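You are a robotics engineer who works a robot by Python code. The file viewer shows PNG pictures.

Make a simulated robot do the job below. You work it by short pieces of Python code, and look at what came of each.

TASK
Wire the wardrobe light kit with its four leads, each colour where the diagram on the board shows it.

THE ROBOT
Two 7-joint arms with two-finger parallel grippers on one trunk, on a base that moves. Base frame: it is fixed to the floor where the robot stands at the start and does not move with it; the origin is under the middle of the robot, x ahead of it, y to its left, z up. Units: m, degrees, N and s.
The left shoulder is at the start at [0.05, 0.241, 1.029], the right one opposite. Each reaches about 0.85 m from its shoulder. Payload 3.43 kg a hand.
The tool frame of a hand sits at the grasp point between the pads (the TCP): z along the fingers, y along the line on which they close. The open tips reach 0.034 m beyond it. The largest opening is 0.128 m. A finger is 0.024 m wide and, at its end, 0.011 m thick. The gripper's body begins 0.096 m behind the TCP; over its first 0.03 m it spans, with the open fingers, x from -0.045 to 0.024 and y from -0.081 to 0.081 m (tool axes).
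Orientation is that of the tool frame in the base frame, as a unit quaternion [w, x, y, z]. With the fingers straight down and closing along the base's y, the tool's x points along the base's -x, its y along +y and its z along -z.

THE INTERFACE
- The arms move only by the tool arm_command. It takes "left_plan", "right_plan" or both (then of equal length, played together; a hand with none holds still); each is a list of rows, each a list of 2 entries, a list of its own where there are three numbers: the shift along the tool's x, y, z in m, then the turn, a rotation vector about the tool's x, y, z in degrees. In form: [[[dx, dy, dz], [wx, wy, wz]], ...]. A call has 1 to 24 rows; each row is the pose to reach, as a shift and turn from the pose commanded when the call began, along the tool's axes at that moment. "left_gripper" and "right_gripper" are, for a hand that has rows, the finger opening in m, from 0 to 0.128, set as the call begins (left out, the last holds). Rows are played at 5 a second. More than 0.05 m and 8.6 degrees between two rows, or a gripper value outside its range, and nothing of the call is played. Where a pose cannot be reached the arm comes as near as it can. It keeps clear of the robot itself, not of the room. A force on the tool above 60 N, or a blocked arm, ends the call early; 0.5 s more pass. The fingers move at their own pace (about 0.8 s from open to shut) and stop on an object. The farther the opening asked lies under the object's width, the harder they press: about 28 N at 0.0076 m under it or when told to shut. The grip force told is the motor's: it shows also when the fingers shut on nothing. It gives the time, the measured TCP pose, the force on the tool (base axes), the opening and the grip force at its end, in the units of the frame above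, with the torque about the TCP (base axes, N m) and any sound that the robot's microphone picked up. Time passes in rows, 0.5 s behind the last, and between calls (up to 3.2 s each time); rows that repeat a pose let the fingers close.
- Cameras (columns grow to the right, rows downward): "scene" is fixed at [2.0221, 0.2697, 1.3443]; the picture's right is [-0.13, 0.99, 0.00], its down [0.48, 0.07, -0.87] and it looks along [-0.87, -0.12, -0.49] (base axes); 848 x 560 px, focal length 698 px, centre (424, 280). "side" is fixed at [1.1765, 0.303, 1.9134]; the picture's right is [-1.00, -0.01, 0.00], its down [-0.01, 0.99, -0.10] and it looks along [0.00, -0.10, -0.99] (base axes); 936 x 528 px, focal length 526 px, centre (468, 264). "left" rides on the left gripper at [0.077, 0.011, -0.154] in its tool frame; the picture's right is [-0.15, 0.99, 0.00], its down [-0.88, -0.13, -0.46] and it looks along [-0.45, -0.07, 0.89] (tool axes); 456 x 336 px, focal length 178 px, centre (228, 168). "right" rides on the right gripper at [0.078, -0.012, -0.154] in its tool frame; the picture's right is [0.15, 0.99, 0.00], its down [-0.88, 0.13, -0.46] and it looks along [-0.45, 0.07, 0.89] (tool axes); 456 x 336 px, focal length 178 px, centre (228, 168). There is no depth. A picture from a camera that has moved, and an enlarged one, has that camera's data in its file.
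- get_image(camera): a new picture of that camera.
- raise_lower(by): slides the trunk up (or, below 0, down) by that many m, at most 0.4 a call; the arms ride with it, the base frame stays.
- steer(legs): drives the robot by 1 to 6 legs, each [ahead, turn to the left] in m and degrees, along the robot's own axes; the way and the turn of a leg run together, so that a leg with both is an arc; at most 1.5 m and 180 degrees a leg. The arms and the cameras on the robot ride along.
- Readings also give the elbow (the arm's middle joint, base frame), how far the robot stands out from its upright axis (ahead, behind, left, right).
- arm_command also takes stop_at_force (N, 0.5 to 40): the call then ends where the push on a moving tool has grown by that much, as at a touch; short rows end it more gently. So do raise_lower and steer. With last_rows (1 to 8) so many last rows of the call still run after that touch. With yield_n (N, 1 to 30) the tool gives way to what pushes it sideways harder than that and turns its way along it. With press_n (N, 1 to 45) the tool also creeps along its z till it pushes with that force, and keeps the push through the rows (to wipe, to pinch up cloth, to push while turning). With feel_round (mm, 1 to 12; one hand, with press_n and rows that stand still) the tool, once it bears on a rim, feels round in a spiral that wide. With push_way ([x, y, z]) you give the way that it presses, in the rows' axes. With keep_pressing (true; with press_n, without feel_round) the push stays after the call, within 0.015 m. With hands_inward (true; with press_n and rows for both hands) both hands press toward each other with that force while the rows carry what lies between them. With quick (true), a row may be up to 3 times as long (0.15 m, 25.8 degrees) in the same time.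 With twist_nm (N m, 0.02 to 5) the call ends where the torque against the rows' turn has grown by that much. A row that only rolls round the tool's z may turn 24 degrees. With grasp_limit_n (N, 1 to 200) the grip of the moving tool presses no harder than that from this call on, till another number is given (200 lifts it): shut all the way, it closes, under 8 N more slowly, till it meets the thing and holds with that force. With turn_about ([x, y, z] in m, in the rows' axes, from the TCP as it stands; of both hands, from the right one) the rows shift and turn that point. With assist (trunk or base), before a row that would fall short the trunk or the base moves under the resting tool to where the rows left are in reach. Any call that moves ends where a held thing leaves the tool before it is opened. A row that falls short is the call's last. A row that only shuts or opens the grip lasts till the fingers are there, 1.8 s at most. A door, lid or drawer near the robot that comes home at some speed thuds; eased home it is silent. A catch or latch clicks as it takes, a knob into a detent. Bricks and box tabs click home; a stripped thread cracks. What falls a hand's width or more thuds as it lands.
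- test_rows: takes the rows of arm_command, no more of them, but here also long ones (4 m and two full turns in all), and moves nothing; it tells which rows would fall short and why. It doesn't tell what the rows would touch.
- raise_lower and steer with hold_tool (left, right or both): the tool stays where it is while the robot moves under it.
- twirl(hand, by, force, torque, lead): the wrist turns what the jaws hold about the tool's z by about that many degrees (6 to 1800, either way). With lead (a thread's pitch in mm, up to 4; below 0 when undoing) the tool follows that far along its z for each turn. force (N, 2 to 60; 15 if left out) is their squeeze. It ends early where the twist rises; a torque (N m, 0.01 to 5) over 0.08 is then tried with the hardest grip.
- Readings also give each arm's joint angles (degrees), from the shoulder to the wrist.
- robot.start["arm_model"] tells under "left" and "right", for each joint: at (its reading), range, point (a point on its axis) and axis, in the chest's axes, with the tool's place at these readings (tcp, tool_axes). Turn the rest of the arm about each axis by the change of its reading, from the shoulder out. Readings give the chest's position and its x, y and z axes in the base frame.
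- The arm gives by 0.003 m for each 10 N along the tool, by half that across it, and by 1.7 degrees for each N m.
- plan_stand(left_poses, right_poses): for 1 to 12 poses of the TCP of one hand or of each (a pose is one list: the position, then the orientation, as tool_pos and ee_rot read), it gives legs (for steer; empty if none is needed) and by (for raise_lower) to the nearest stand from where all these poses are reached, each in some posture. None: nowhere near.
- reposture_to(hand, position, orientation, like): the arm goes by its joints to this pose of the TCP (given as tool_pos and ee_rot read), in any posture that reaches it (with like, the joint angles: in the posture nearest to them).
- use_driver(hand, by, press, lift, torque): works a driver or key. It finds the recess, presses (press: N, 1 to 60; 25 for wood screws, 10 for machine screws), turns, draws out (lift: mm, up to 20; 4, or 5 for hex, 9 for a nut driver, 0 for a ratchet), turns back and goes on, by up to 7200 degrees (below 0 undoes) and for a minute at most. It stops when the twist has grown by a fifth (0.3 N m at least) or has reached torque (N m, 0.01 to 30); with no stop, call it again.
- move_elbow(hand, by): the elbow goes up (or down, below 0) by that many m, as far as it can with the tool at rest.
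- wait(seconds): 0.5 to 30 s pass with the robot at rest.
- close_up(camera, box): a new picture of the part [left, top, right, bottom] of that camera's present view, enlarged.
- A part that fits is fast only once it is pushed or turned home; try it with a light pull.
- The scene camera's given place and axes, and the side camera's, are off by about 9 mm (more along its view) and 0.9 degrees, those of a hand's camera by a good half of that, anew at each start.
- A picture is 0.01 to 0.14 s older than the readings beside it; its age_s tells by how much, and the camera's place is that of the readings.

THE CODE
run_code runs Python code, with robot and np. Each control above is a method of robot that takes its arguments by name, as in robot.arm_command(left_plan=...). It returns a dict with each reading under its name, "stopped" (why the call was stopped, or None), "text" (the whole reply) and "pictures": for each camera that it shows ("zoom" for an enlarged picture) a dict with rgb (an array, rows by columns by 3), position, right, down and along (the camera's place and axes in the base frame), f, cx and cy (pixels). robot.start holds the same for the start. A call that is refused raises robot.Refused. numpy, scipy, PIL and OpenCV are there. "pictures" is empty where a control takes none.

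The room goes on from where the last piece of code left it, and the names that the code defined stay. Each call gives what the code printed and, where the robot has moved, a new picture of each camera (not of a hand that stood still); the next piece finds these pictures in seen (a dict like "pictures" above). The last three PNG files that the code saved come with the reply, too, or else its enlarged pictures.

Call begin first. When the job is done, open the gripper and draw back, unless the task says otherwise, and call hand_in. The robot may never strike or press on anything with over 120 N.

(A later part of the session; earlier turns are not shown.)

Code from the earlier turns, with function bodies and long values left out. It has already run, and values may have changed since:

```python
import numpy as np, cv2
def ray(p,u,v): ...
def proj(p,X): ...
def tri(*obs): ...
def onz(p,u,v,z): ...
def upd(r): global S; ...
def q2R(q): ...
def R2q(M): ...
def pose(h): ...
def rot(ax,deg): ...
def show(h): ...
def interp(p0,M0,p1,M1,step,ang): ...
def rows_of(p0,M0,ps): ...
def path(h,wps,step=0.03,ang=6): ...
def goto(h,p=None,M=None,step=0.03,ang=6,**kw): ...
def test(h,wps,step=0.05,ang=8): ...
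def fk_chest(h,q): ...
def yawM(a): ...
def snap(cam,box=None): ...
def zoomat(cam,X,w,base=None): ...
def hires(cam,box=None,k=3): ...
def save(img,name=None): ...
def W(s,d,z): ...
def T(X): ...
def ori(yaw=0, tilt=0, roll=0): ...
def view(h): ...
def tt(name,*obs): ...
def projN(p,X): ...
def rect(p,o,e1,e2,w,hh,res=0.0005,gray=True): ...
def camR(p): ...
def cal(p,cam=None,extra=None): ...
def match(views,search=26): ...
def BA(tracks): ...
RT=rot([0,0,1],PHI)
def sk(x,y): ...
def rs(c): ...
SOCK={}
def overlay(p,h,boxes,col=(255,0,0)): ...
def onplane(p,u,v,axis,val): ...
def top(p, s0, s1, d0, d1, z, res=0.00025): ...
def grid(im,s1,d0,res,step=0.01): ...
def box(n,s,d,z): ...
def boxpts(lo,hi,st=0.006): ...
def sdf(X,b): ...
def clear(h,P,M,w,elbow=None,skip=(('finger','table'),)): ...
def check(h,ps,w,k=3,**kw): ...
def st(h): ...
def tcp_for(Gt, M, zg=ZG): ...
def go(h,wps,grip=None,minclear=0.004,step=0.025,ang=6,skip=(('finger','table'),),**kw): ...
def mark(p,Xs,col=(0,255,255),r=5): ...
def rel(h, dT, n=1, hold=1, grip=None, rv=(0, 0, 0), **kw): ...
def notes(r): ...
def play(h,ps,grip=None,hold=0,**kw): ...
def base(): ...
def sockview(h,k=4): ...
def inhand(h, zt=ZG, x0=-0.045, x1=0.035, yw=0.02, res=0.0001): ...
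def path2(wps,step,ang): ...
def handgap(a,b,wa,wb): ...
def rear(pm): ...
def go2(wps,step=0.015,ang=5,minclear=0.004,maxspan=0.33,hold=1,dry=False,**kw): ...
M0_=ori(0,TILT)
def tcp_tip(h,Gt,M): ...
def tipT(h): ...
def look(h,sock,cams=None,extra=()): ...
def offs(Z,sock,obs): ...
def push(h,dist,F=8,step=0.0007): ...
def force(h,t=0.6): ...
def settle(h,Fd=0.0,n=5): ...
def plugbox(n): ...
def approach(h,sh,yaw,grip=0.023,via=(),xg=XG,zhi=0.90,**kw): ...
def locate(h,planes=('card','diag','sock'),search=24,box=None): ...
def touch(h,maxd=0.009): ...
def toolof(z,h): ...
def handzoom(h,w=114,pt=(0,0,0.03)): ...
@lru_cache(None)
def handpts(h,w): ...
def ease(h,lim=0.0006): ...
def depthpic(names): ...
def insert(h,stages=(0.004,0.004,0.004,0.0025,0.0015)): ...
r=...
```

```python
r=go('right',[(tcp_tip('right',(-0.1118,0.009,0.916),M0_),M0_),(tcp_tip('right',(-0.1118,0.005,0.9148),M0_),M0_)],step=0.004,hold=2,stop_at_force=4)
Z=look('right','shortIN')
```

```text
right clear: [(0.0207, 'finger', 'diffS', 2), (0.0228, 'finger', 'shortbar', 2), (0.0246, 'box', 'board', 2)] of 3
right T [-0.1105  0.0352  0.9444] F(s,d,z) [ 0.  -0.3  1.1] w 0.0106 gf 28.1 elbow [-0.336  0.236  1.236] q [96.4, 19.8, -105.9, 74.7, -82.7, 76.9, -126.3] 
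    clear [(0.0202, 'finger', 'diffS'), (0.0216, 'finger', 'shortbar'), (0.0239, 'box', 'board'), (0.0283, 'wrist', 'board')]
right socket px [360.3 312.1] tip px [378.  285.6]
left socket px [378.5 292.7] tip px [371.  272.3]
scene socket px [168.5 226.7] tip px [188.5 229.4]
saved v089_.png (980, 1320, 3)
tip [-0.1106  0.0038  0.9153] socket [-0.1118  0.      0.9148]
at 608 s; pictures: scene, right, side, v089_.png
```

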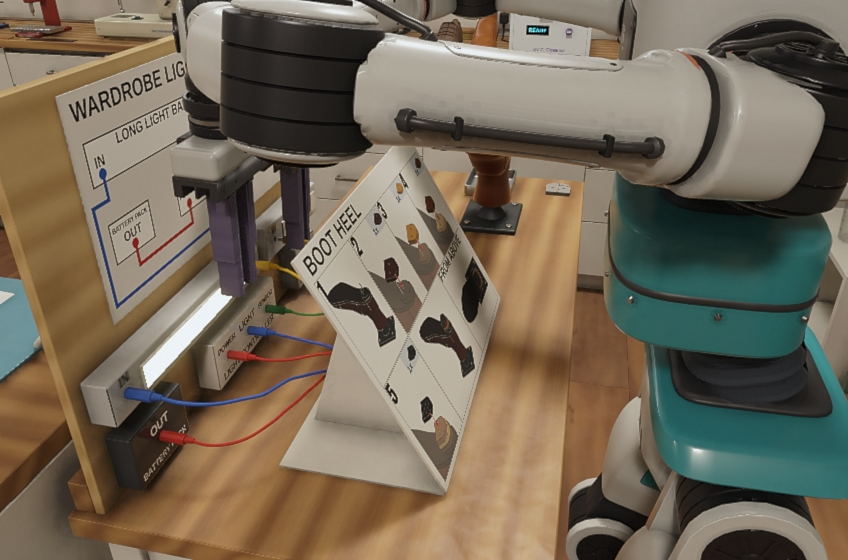

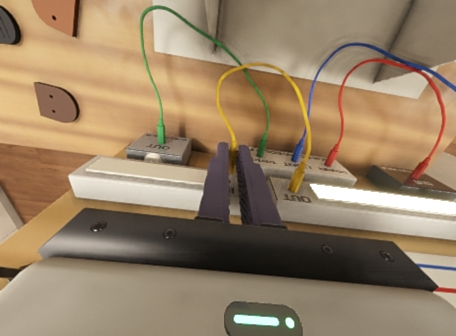

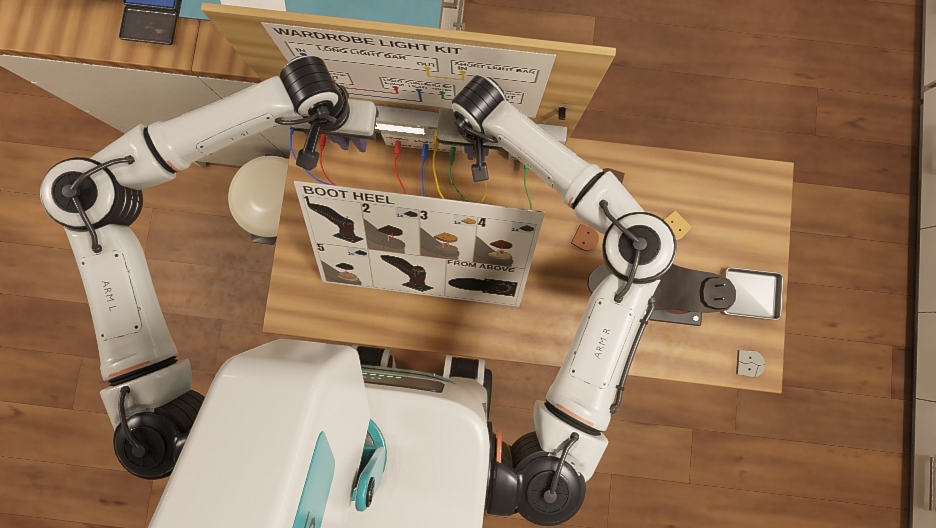

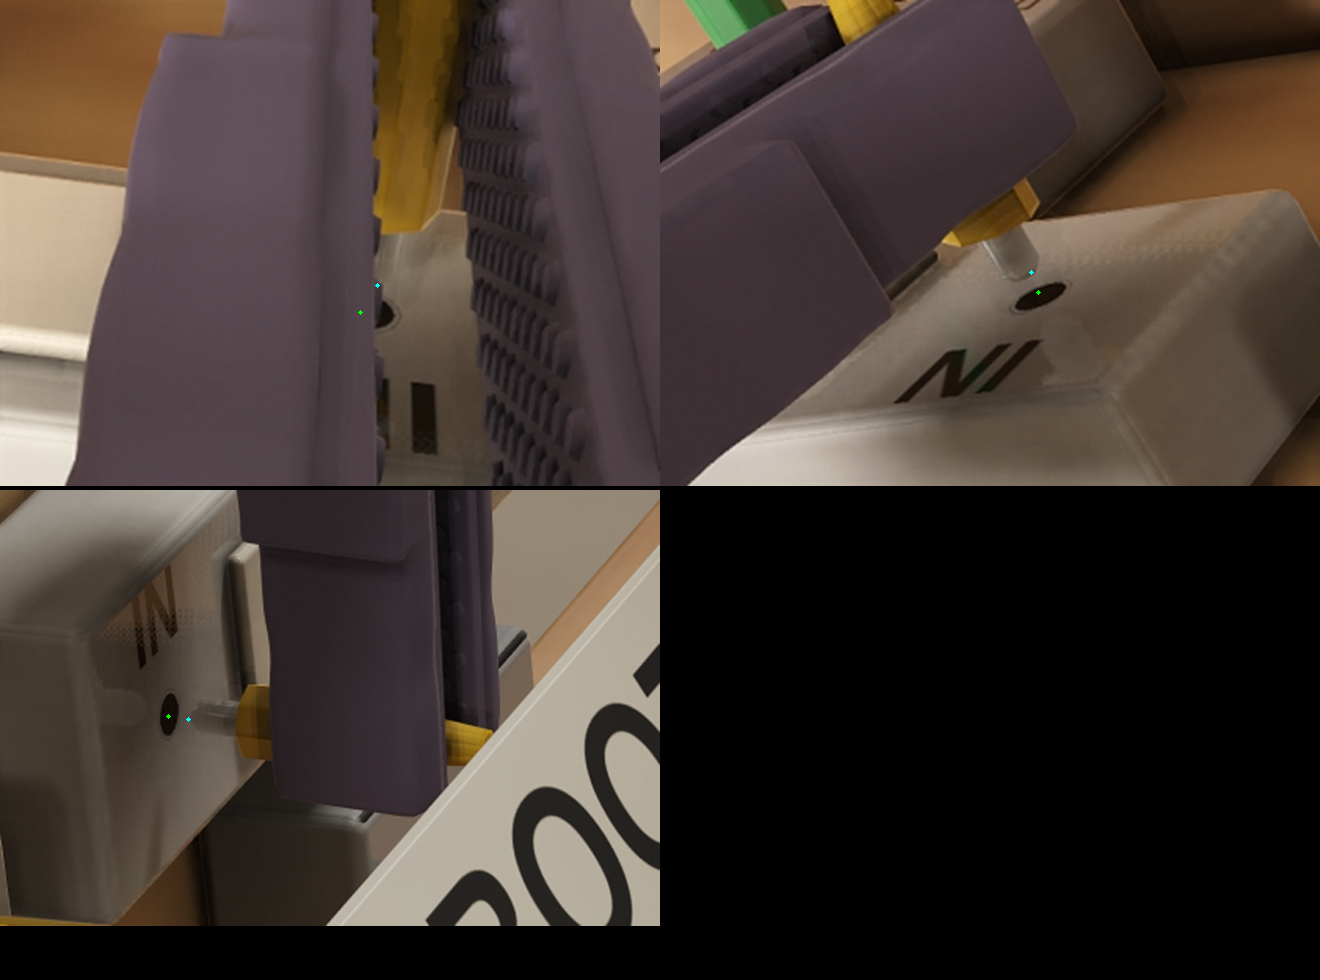

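```python
def enh(Z,sock):
    ims=[]
    for c,z in Z.items():
        k=z['k'];im=cv2.resize(z['rgb'],None,fx=k,fy=k,interpolation=cv2.INTER_CUBIC)
        u,v=(proj(z,W(*SOCK[sock])+RT[:,1]*0.004)*k).astype(int);u0,v0=(u-70)//10*10,(v-70)//10*10
        cr=im[v0:v0+150,u0:u0+150].astype(float);lo,hi=np.percentile(cr,1),np.percentile(cr,99.5)
        cr=np.clip((cr-lo)/(hi-lo)*255,0,255).astype(np.uint8);cr=cv2.resize(cr,None,fx=3,fy=3,interpolation=cv2.INTER_CUBIC)
        print(c,'origin',u0,v0);ims.append(cr)
    save(np.hstack(ims))
enh(Z,'shortIN')
```

```text
right origin 290 200
left origin 290 200
scene origin 120 150
saved v090_.png (450, 1350, 3)
at 608 s; pictures: v090_.png
```

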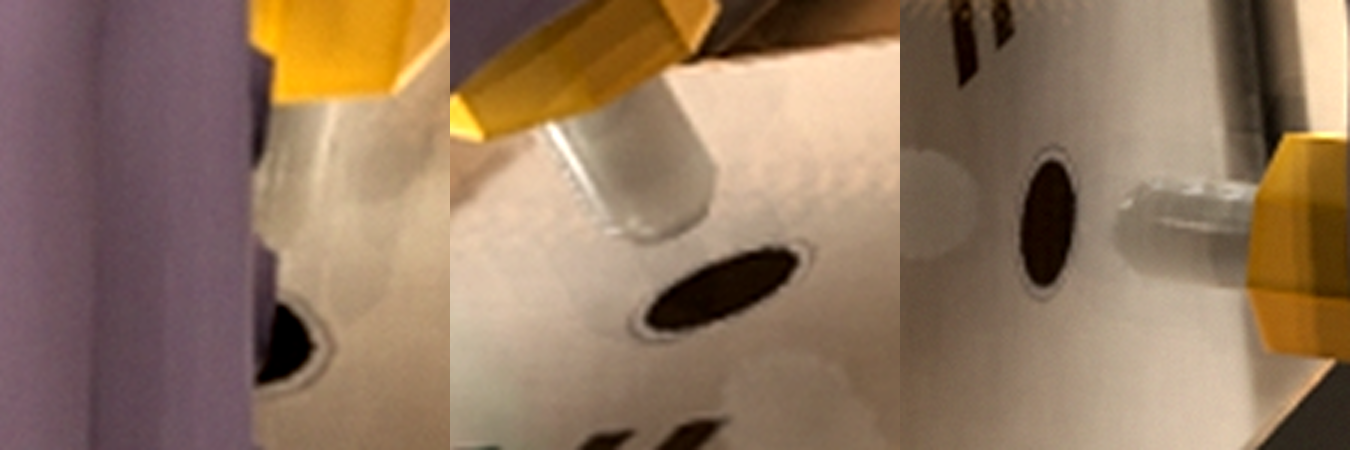

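```python
o=offs(Z,'shortIN',{'left':((380.7,296.7),(363.3,274)),'scene':((169.3,224),(193.3,225.3))})
o2=offs(Z,'shortIN',{'left':((380.7,296.7),(363.3,274)),'scene':((169.3,224),(193.3,225.3)),'right':((364,315),(373,280))})
o=(o+o2)/2
assert np.abs(o[[0,2]]).max()<0.003
r=rel('right',(-o[0],0.0018-o[1],-o[2]),n=2,hold=2)
Z=look('right','shortIN');enh(Z,'shortIN')
```

```text
offset mm (s,d,z) [-0.5932  3.8346 -0.1233] res px [0.6 1.2 1.4 0.2]
offset mm (s,d,z) [0.2225 4.4402 0.4139] res px [ 1.5 -0.7  2.6 -0.4 -0.5  1.7]
right socket px [363.3 299.2] tip px [376. 297.]
left socket px [378. 284.] tip px [370.7 281.8]
scene socket px [175.8 231.9] tip px [182.2 224.3]
saved v091_.png (980, 1320, 3)
tip [-0.1107  0.0017  0.9167] socket [-0.1118  0.      0.9148]
right origin 290 190
left origin 290 190
scene origin 130 160
saved v092_.png (450, 1350, 3)
at 609 s; pictures: scene, right, side, v091_.png, v092_.png
```

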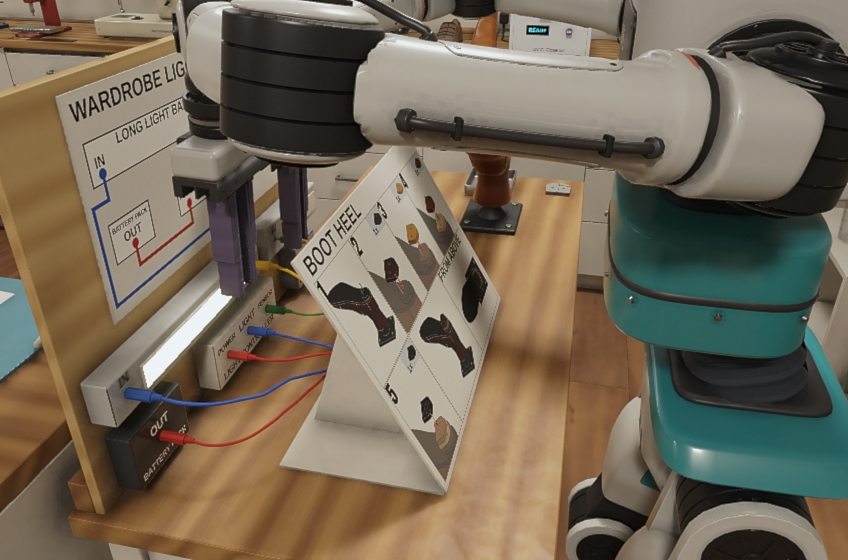

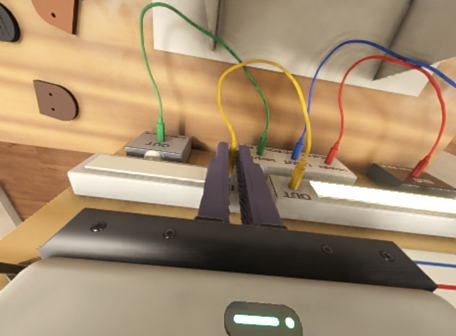

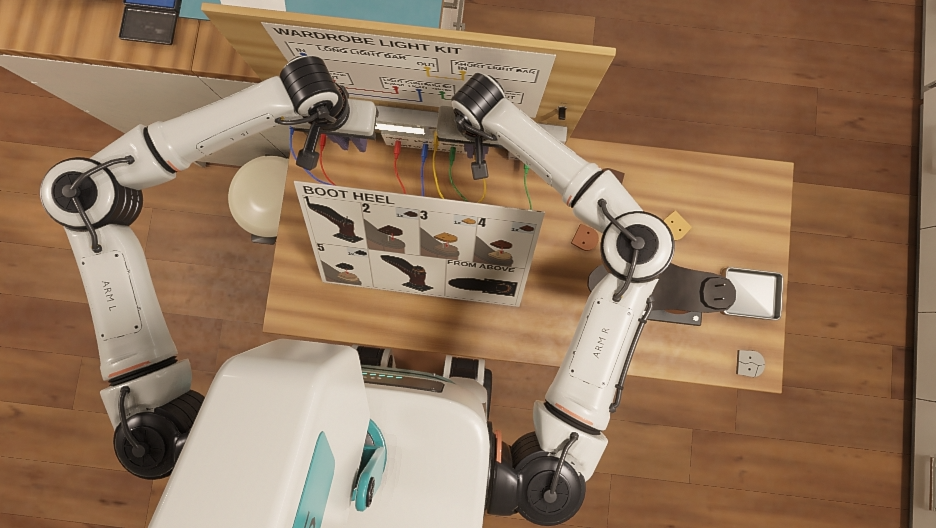

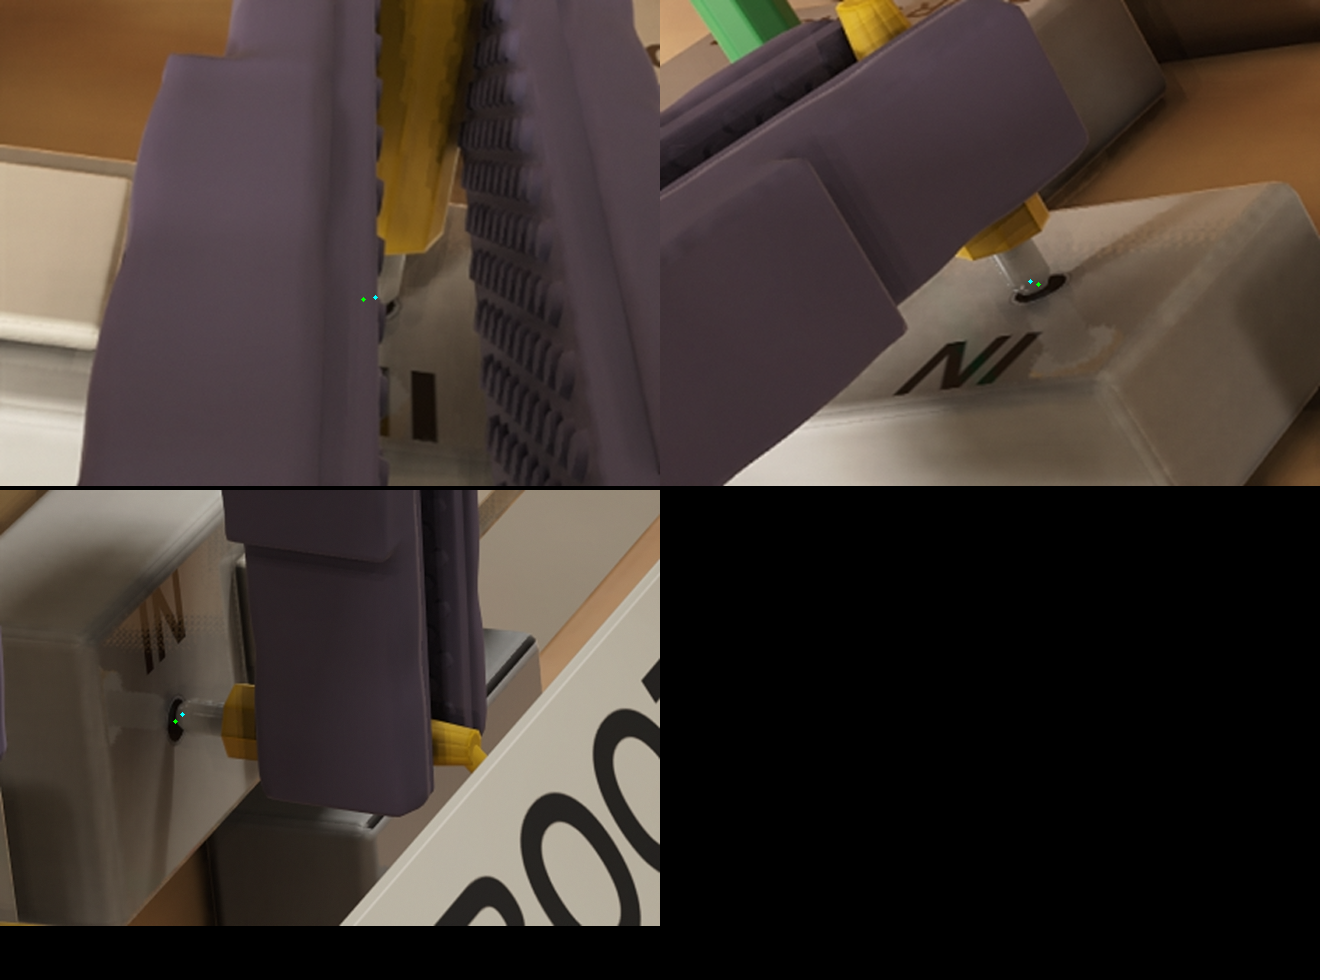

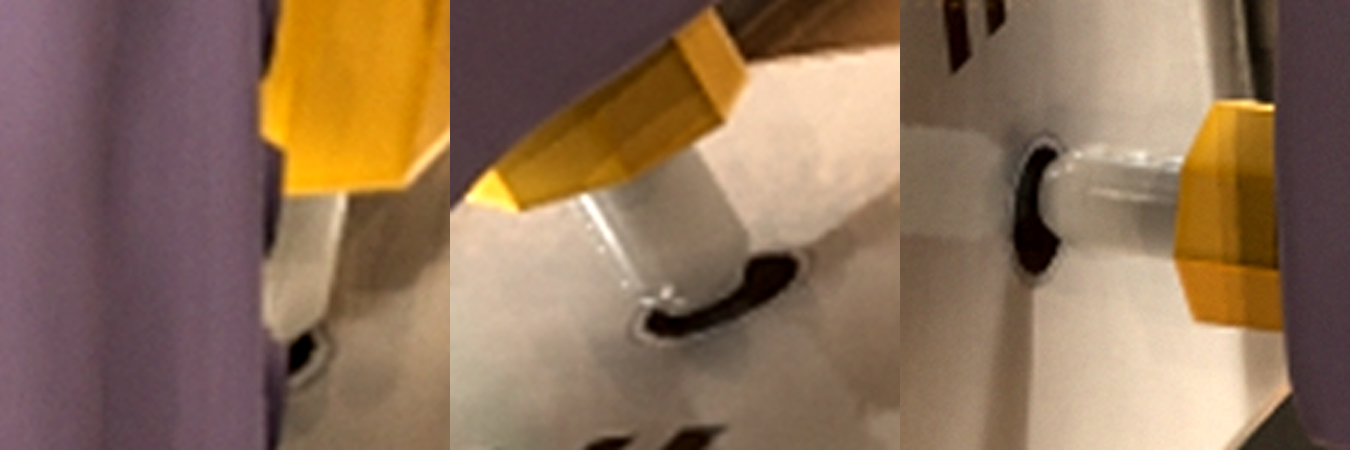

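```python
o=offs(Z,'shortIN',{'left':((380.7,288.3),(373.3,284.3)),'scene':((176.7,230),(178,225.7))})
r=rel('right',(-np.clip(o[0],-0.0005,0.0005),0,-np.clip(o[2],-0.001,0.001)),hold=2)
ok=insert('right',(0.0035,0.004,0.004,0.0025,0.0015,0.001))
Z=look('right','shortIN')
```

```text
offset mm (s,d,z) [-0.0241  0.7853  0.7091] res px [1.4 2.6 3.1 0.5]
[] tip [-111.2213   -1.0145  914.5912] F [ 0.2  1.4 -0.5] tq [ 0.1   0.02 -0.03] w 0.0106
  F [-1.   2.4  0.6]
[] tip [-111.0558   -3.6553  914.8147] F [0.2 5.  1.7] tq [ 0.09  0.01 -0.02] w 0.0106
  F [-1.2  5.6  0.3]
[] tip [-111.8342   -4.4769  913.8561] F [-2.1 11.1  1.8] tq [ 0.25  0.03 -0.09] w 0.0106
  F [-3.1 11.1  1.4]
['heard: snap']
['heard: snap'] tip [-112.6343   -7.7727  915.5389] F [0.4 9.1 0.6] tq [0.23 0.03 0.  ] w 0.0106
  F [-0.3  8.9  0.4]
[] tip [-111.7681  -11.3025  914.9389] F [-0.2  9.5  1.6] tq [ 0.25 -0.    0.  ] w 0.0106
  F [-0.   9.9  0.9]
[] tip [-111.7624  -11.3187  914.8514] F [-1.5 11.6  1.1] tq [ 0.28 -0.01 -0.04] w 0.0106
  F [-0.1 12.4  1.5]
snap True
right socket px [377.  250.5] tip px [362.1 345.6]
left socket px [354.3 250.5] tip px [393.3 312.5]
scene socket px [213.5 231.9] tip px [143.2 224.9]
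saved v093_.png (980, 1320, 3)
tip [-0.1117 -0.0113  0.9149] socket [-0.1118  0.      0.9148]
at 624 s; pictures: scene, right, side, v093_.png
```

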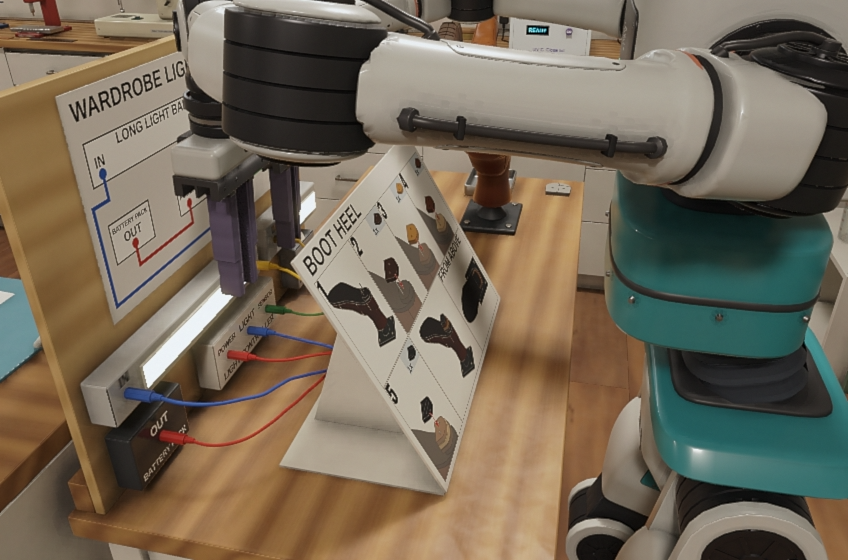

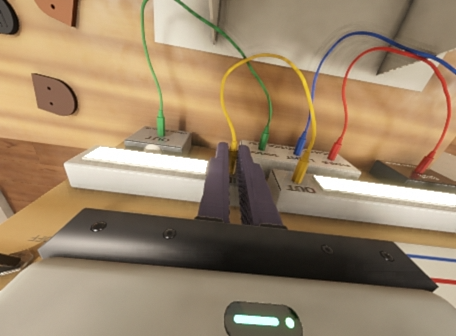

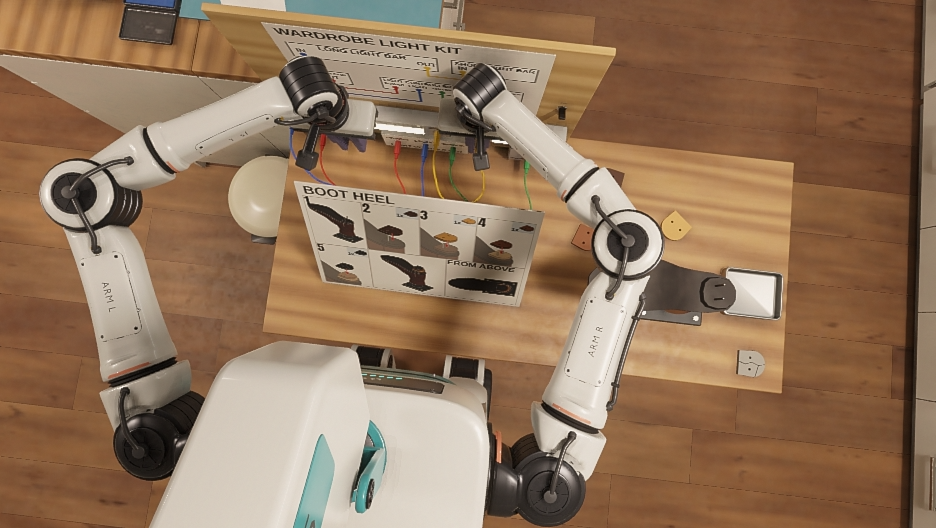

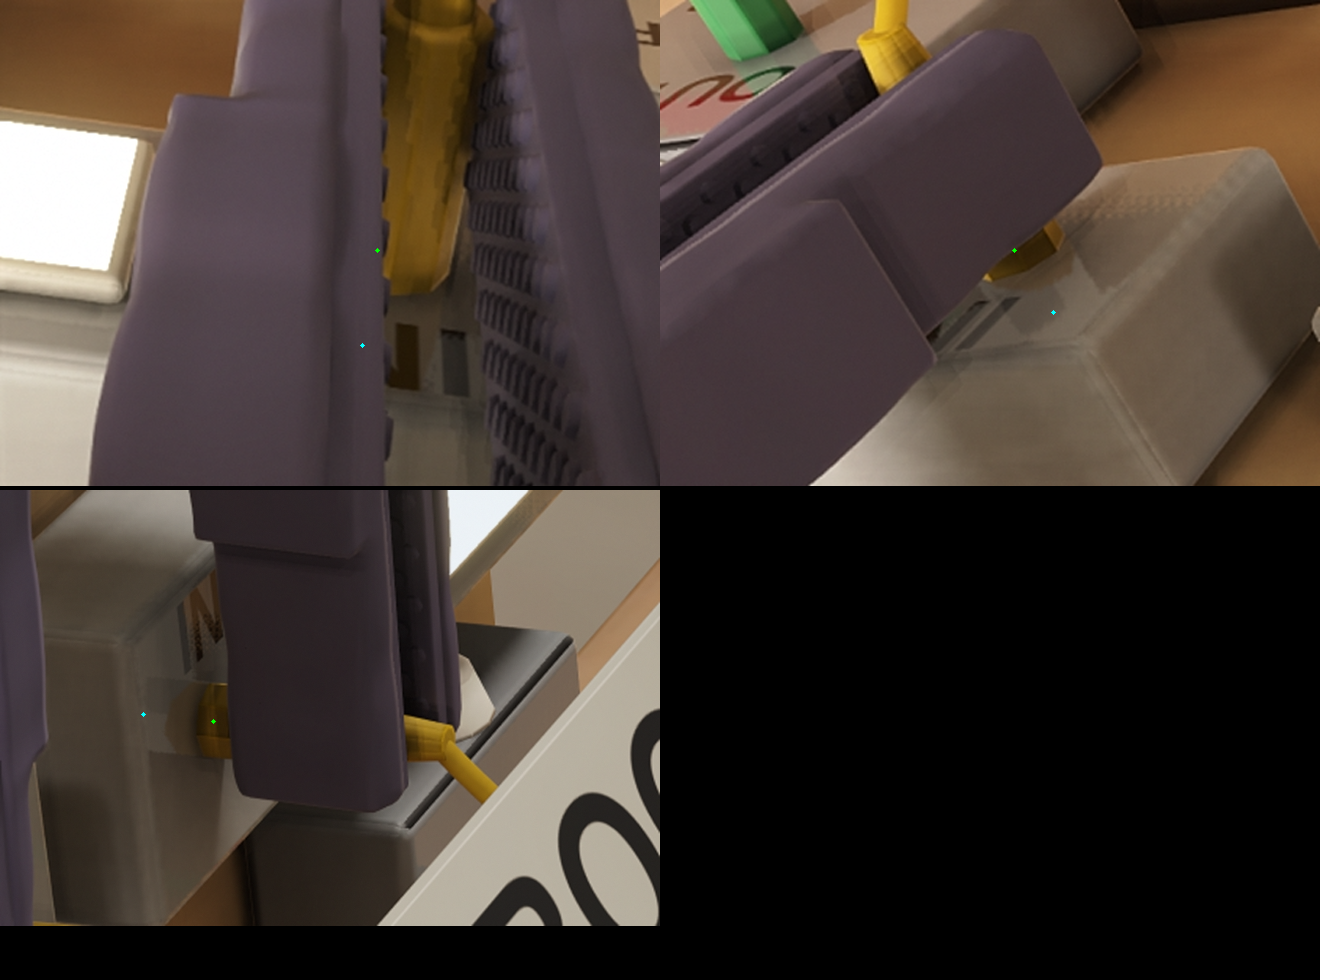

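```python
push('right',0.001,5,step=0.0005); settle('right',-2.0,8); print('pull',force('right').round(1)); settle('right',2.0,4); r=rel('right',(0,0,0),hold=3,grip=0.021);print(notes(r))
st('right')
Z=look('right','shortIN')
```

```text
[] tip [-111.7478  -11.3129  914.856 ] F [-1.  12.2  2. ] tq [ 0.27  0.03 -0.02] w 0.0106
  F [-1.  11.9  0.8] tip [-111.7  -11.3  914.9]
  F [-0.4  9.6 -1.2] tip [-111.8  -11.3  914.9]
  F [1.2 6.6 0. ] tip [-111.7  -11.3  915. ]
  F [ 1.   3.  -1.3] tip [-111.8  -11.3  914.9]
  F [-0.1 -0.8 -2.8] tip [-111.7  -11.3  915. ]
  F [ 0.8 -2.1 -0.1] tip [-111.8  -11.2  915. ]
pull [ 0.9 -1.9  0. ]
  F [ 0.6 -2.7 -1.3] tip [-111.8  -11.2  915. ]
  F [ 1.1 -1.1  0.3] tip [-111.7  -11.3  914.9]
  F [-1.9  2.6 -0.3] tip [-111.8  -11.2  915. ]
  F [-1.   2.5  0.6] tip [-111.9  -11.1  914.9]
[]
right T [-0.1122  0.0193  0.9443] F(s,d,z) [-1.1 -0.  -0.8] w 0.0206 gf 0.1 elbow [-0.325  0.235  1.233] q [95.5, 18.0, -105.3, 69.6, -82.2, 77.6, -129.3] 
    clear [(0.0037, 'finger', 'diffS'), (0.0057, 'finger', 'shortbar'), (0.0076, 'box', 'board'), (0.0117, 'wrist', 'board')]
right socket px [380.9 247.4] tip px [359.7 349.5]
left socket px [354.5 247.4] tip px [391.6 315.3]
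scene socket px [215.4 233.7] tip px [141.7 223.2]
saved v094_.png (980, 1320, 3)
tip [-0.1122 -0.012   0.9151] socket [-0.1118  0.      0.9148]
at 637 s; pictures: scene, right, side, v094_.png
```

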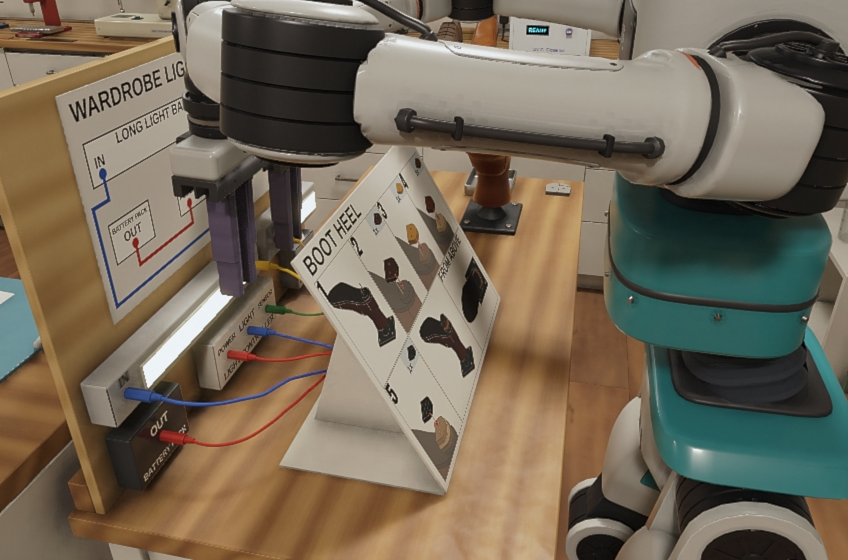

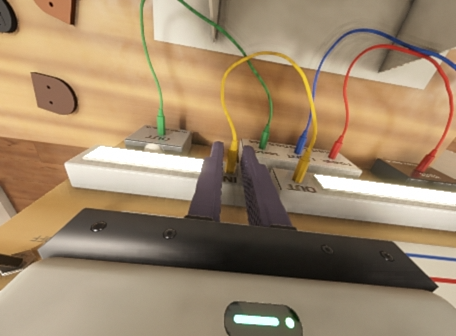

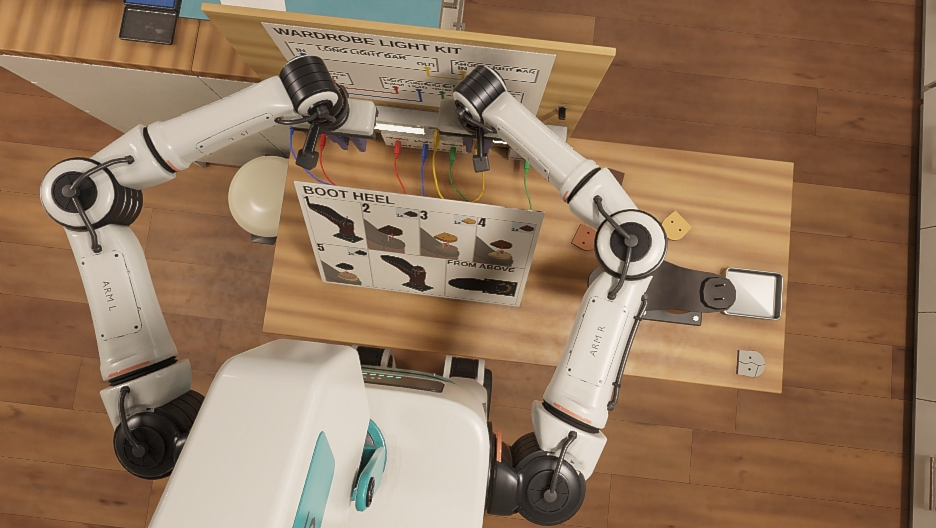

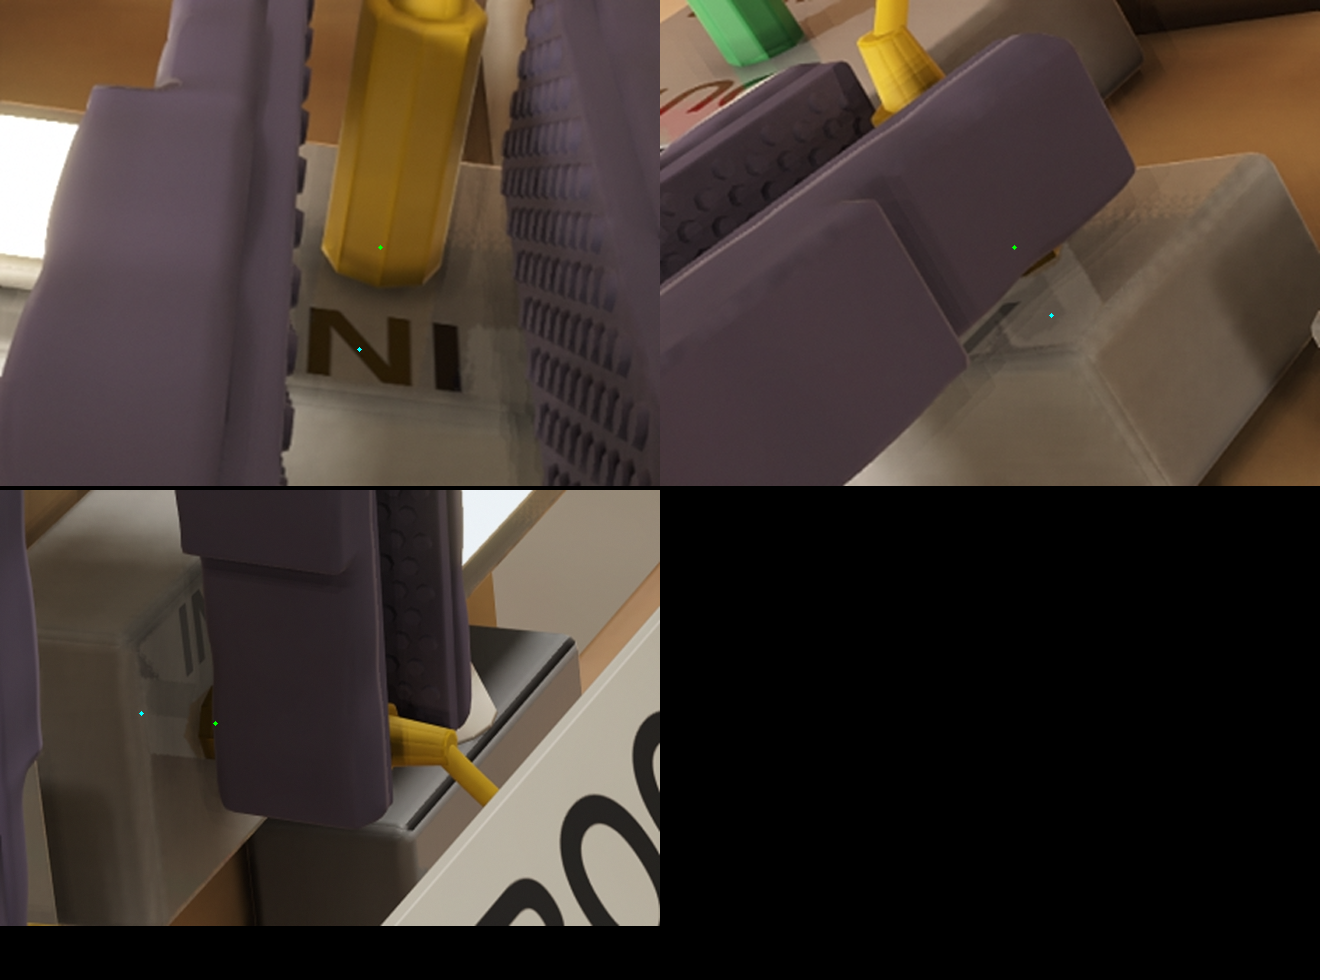

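```python
r=go('right',[(pose('right')[0]+RT@np.array([0,0.004,0.02]),M0_),(W(-0.112,0.05,1.0),M0_)],step=0.012,stop_at_force=6)
plugbox('shortIN')
wr=[(W(-0.14,0.06,1.06),M0_),(W(-0.18,0.065,1.15),M0_),(W(-0.22,0.22,1.16),M0_)]
wl=[(W(0.14,0.06,1.06),M0_),(W(0.18,0.065,1.15),M0_),(W(0.22,0.22,1.16),M0_)]
test('right',wr);test('left',wl)
```

```text
right clear: [(0.0045, 'finger', 'diffS', 0), (0.0071, 'finger', 'shortbar', 0), (0.0089, 'box', 'board', 0)] of 9
right T [-0.1127  0.0499  0.9998] F(s,d,z) [ 0.1 -0.7 -0.4] w 0.0206 gf 0.1 elbow [-0.346  0.245  1.269] q [102.5, 21.9, -104.3, 79.5, -79.0, 81.5, -124.1] 
    clear [(0.0385, 'box', 'board'), (0.0442, 'finger', 'shortbar'), (0.0468, 'wrist', 'board'), (0.0481, 'finger', 'diffS')]
every row is in reach
every row is in reach
at 640 s; pictures: scene, right, side
```

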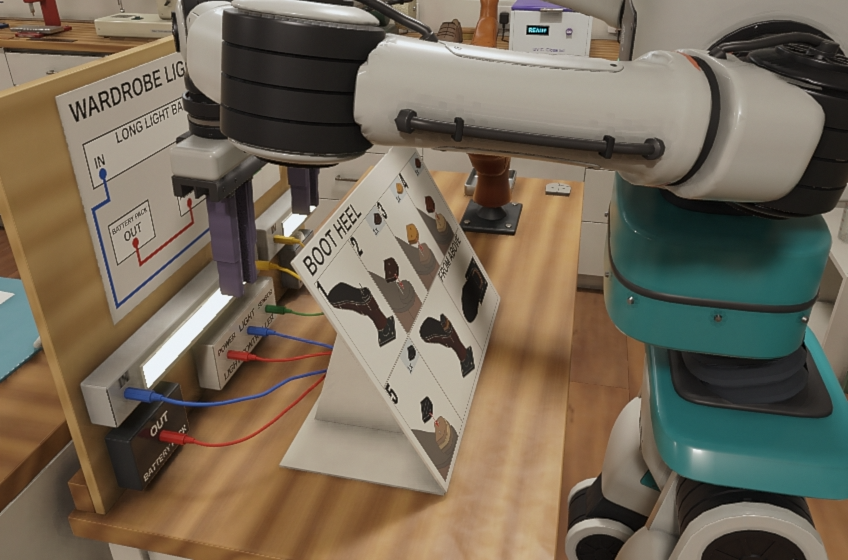

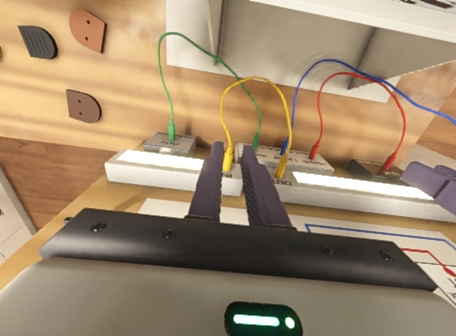

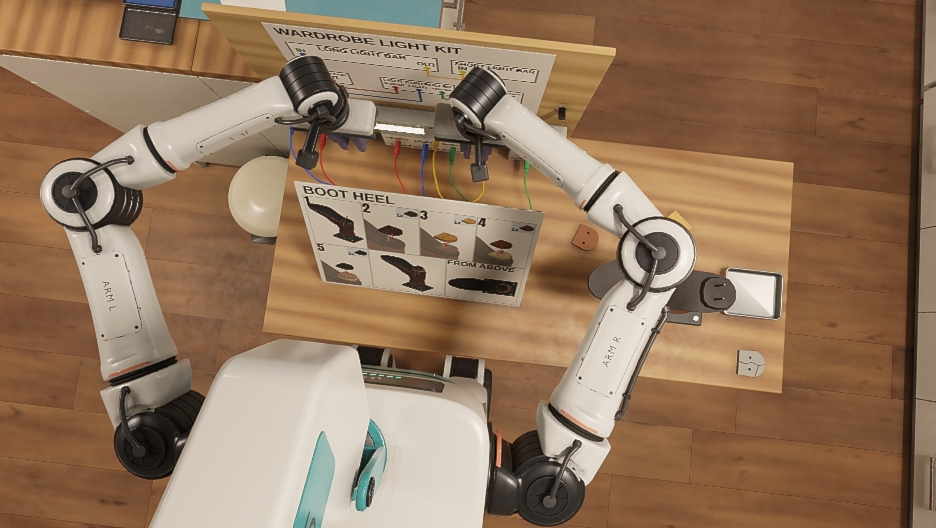

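```python
r=go('right',wr,step=0.02);r=go('left',wl,step=0.02)
r=rel('right',(0,0,0),hold=3,grip=0.08);r=rel('left',(0,0,0),hold=3,grip=0.08)
st('left');st('right');print(base())
```

```text
right clear: [(0.0396, 'box', 'board', 0), (0.0493, 'finger', 'shortbar', 0), (0.0499, 'flange', 'board', 0)] of 43
right T [-0.2174  0.2217  1.1599] F(s,d,z) [ 0.3 -0.9  0.9] w 0.0206 gf 0.0 elbow [-0.479  0.363  1.327] q [125.2, 51.6, -93.9, 115.8, -62.2, 100.5, -113.6] 
    clear [(0.0934, 'finger', 'card'), (0.1479, 'finger', 'ribR'), (0.1492, 'finger', 'boot'), (0.2138, 'box', 'card')]
left clear: [(0.0483, 'box', 'board', 8), (0.0565, 'finger', 'longbar', 0), (0.0585, 'flange', 'board', 8)] of 43
left T [0.2208 0.2191 1.1599] F(s,d,z) [ 0.6 -0.3 -0.3] w 0.0208 gf 0.0 elbow [0.473 0.372 1.309] q [121.8, 54.3, -90.2, 115.0, -63.9, 103.5, -116.4] 
    clear [(0.0937, 'finger', 'card'), (0.1729, 'finger', 'ribL'), (0.2136, 'body', 'card'), (0.2136, 'box', 'board')]
left T [0.2211 0.2192 1.1598] F(s,d,z) [ 0.1 -0.9 -1.5] w 0.0801 gf 0.0 elbow [0.473 0.372 1.309] q [121.7, 54.3, -90.3, 114.9, -63.9, 103.5, -116.5] 
    clear [(0.0923, 'finger', 'card'), (0.1582, 'finger', 'ribL'), (0.2131, 'box', 'board'), (0.2134, 'body', 'card')]
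right T [-0.2176  0.2215  1.1597] F(s,d,z) [ 0.3 -0.2 -0.2] w 0.0804 gf 0.0 elbow [-0.478  0.361  1.326] q [125.2, 51.5, -93.9, 115.6, -62.1, 100.7, -113.7] 
    clear [(0.0932, 'finger', 'card'), (0.1337, 'finger', 'boot'), (0.1427, 'finger', 'ribR'), (0.2135, 'box', 'card')]
chest [-0.01    0.5866  1.2059] heading rel 0.28 trunk [-0.378, 0.023] None
(array([-0.01  ,  0.5866,  1.2059]), np.float64(0.2788716798251869))
at 651 s; pictures: scene, right, left, side
```

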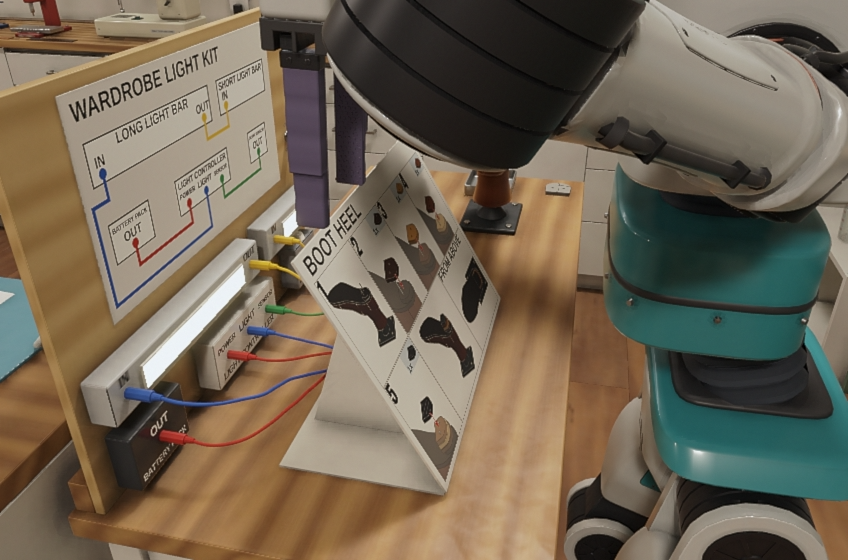

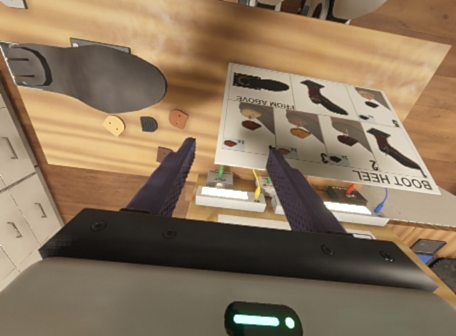

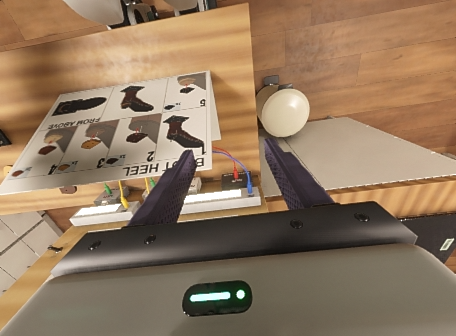

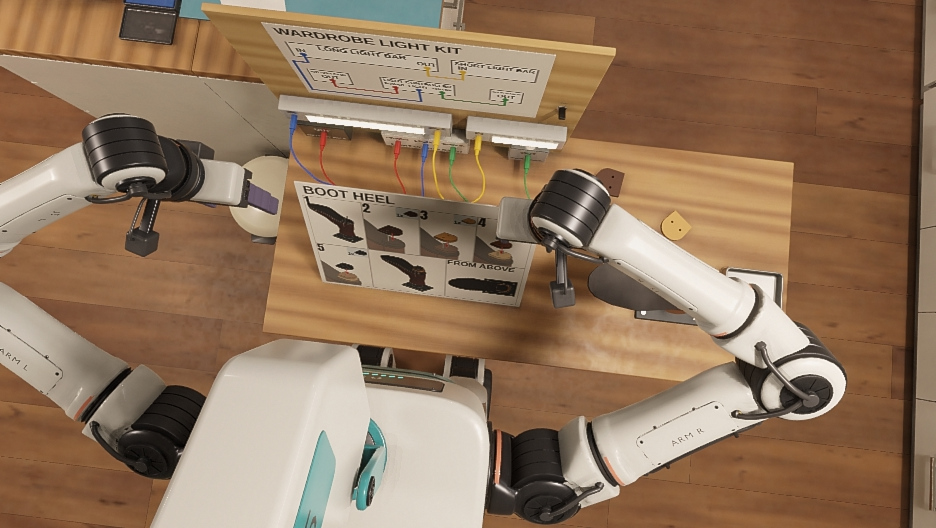

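```python
r=upd(robot.steer(legs=[[-0.12,0]]));print(notes(r));base()
r=upd(robot.wait(seconds=3))
a=depthpic(['longIN','batt','power','light']);b=depthpic(['longOUT','sensor','shortIN','door']);save(np.vstack([a,b]))
z=robot.close_up(camera='side',box=[250,10,630,225])['pictures']['zoom'];save(cv2.resize(z['rgb'],None,fx=1.5,fy=1.5,interpolation=cv2.INTER_CUBIC))
s1=robot.get_image(camera='side')['pictures']['side']['rgb'];s0=robot.start['pictures']['side']['rgb']
save(np.vstack([s0,s1]))
```

```text
[]
chest [-0.0098  0.7081  1.2067] heading rel 0.28 trunk [-0.378, 0.023] None
saved v095_.png (1116, 1272, 3)
saved v096_.png (792, 1404, 3)
saved v097_.png (1056, 936, 3)
at 656 s; pictures: scene, right, left, side, v095_.png, v096_.png, v097_.png
```

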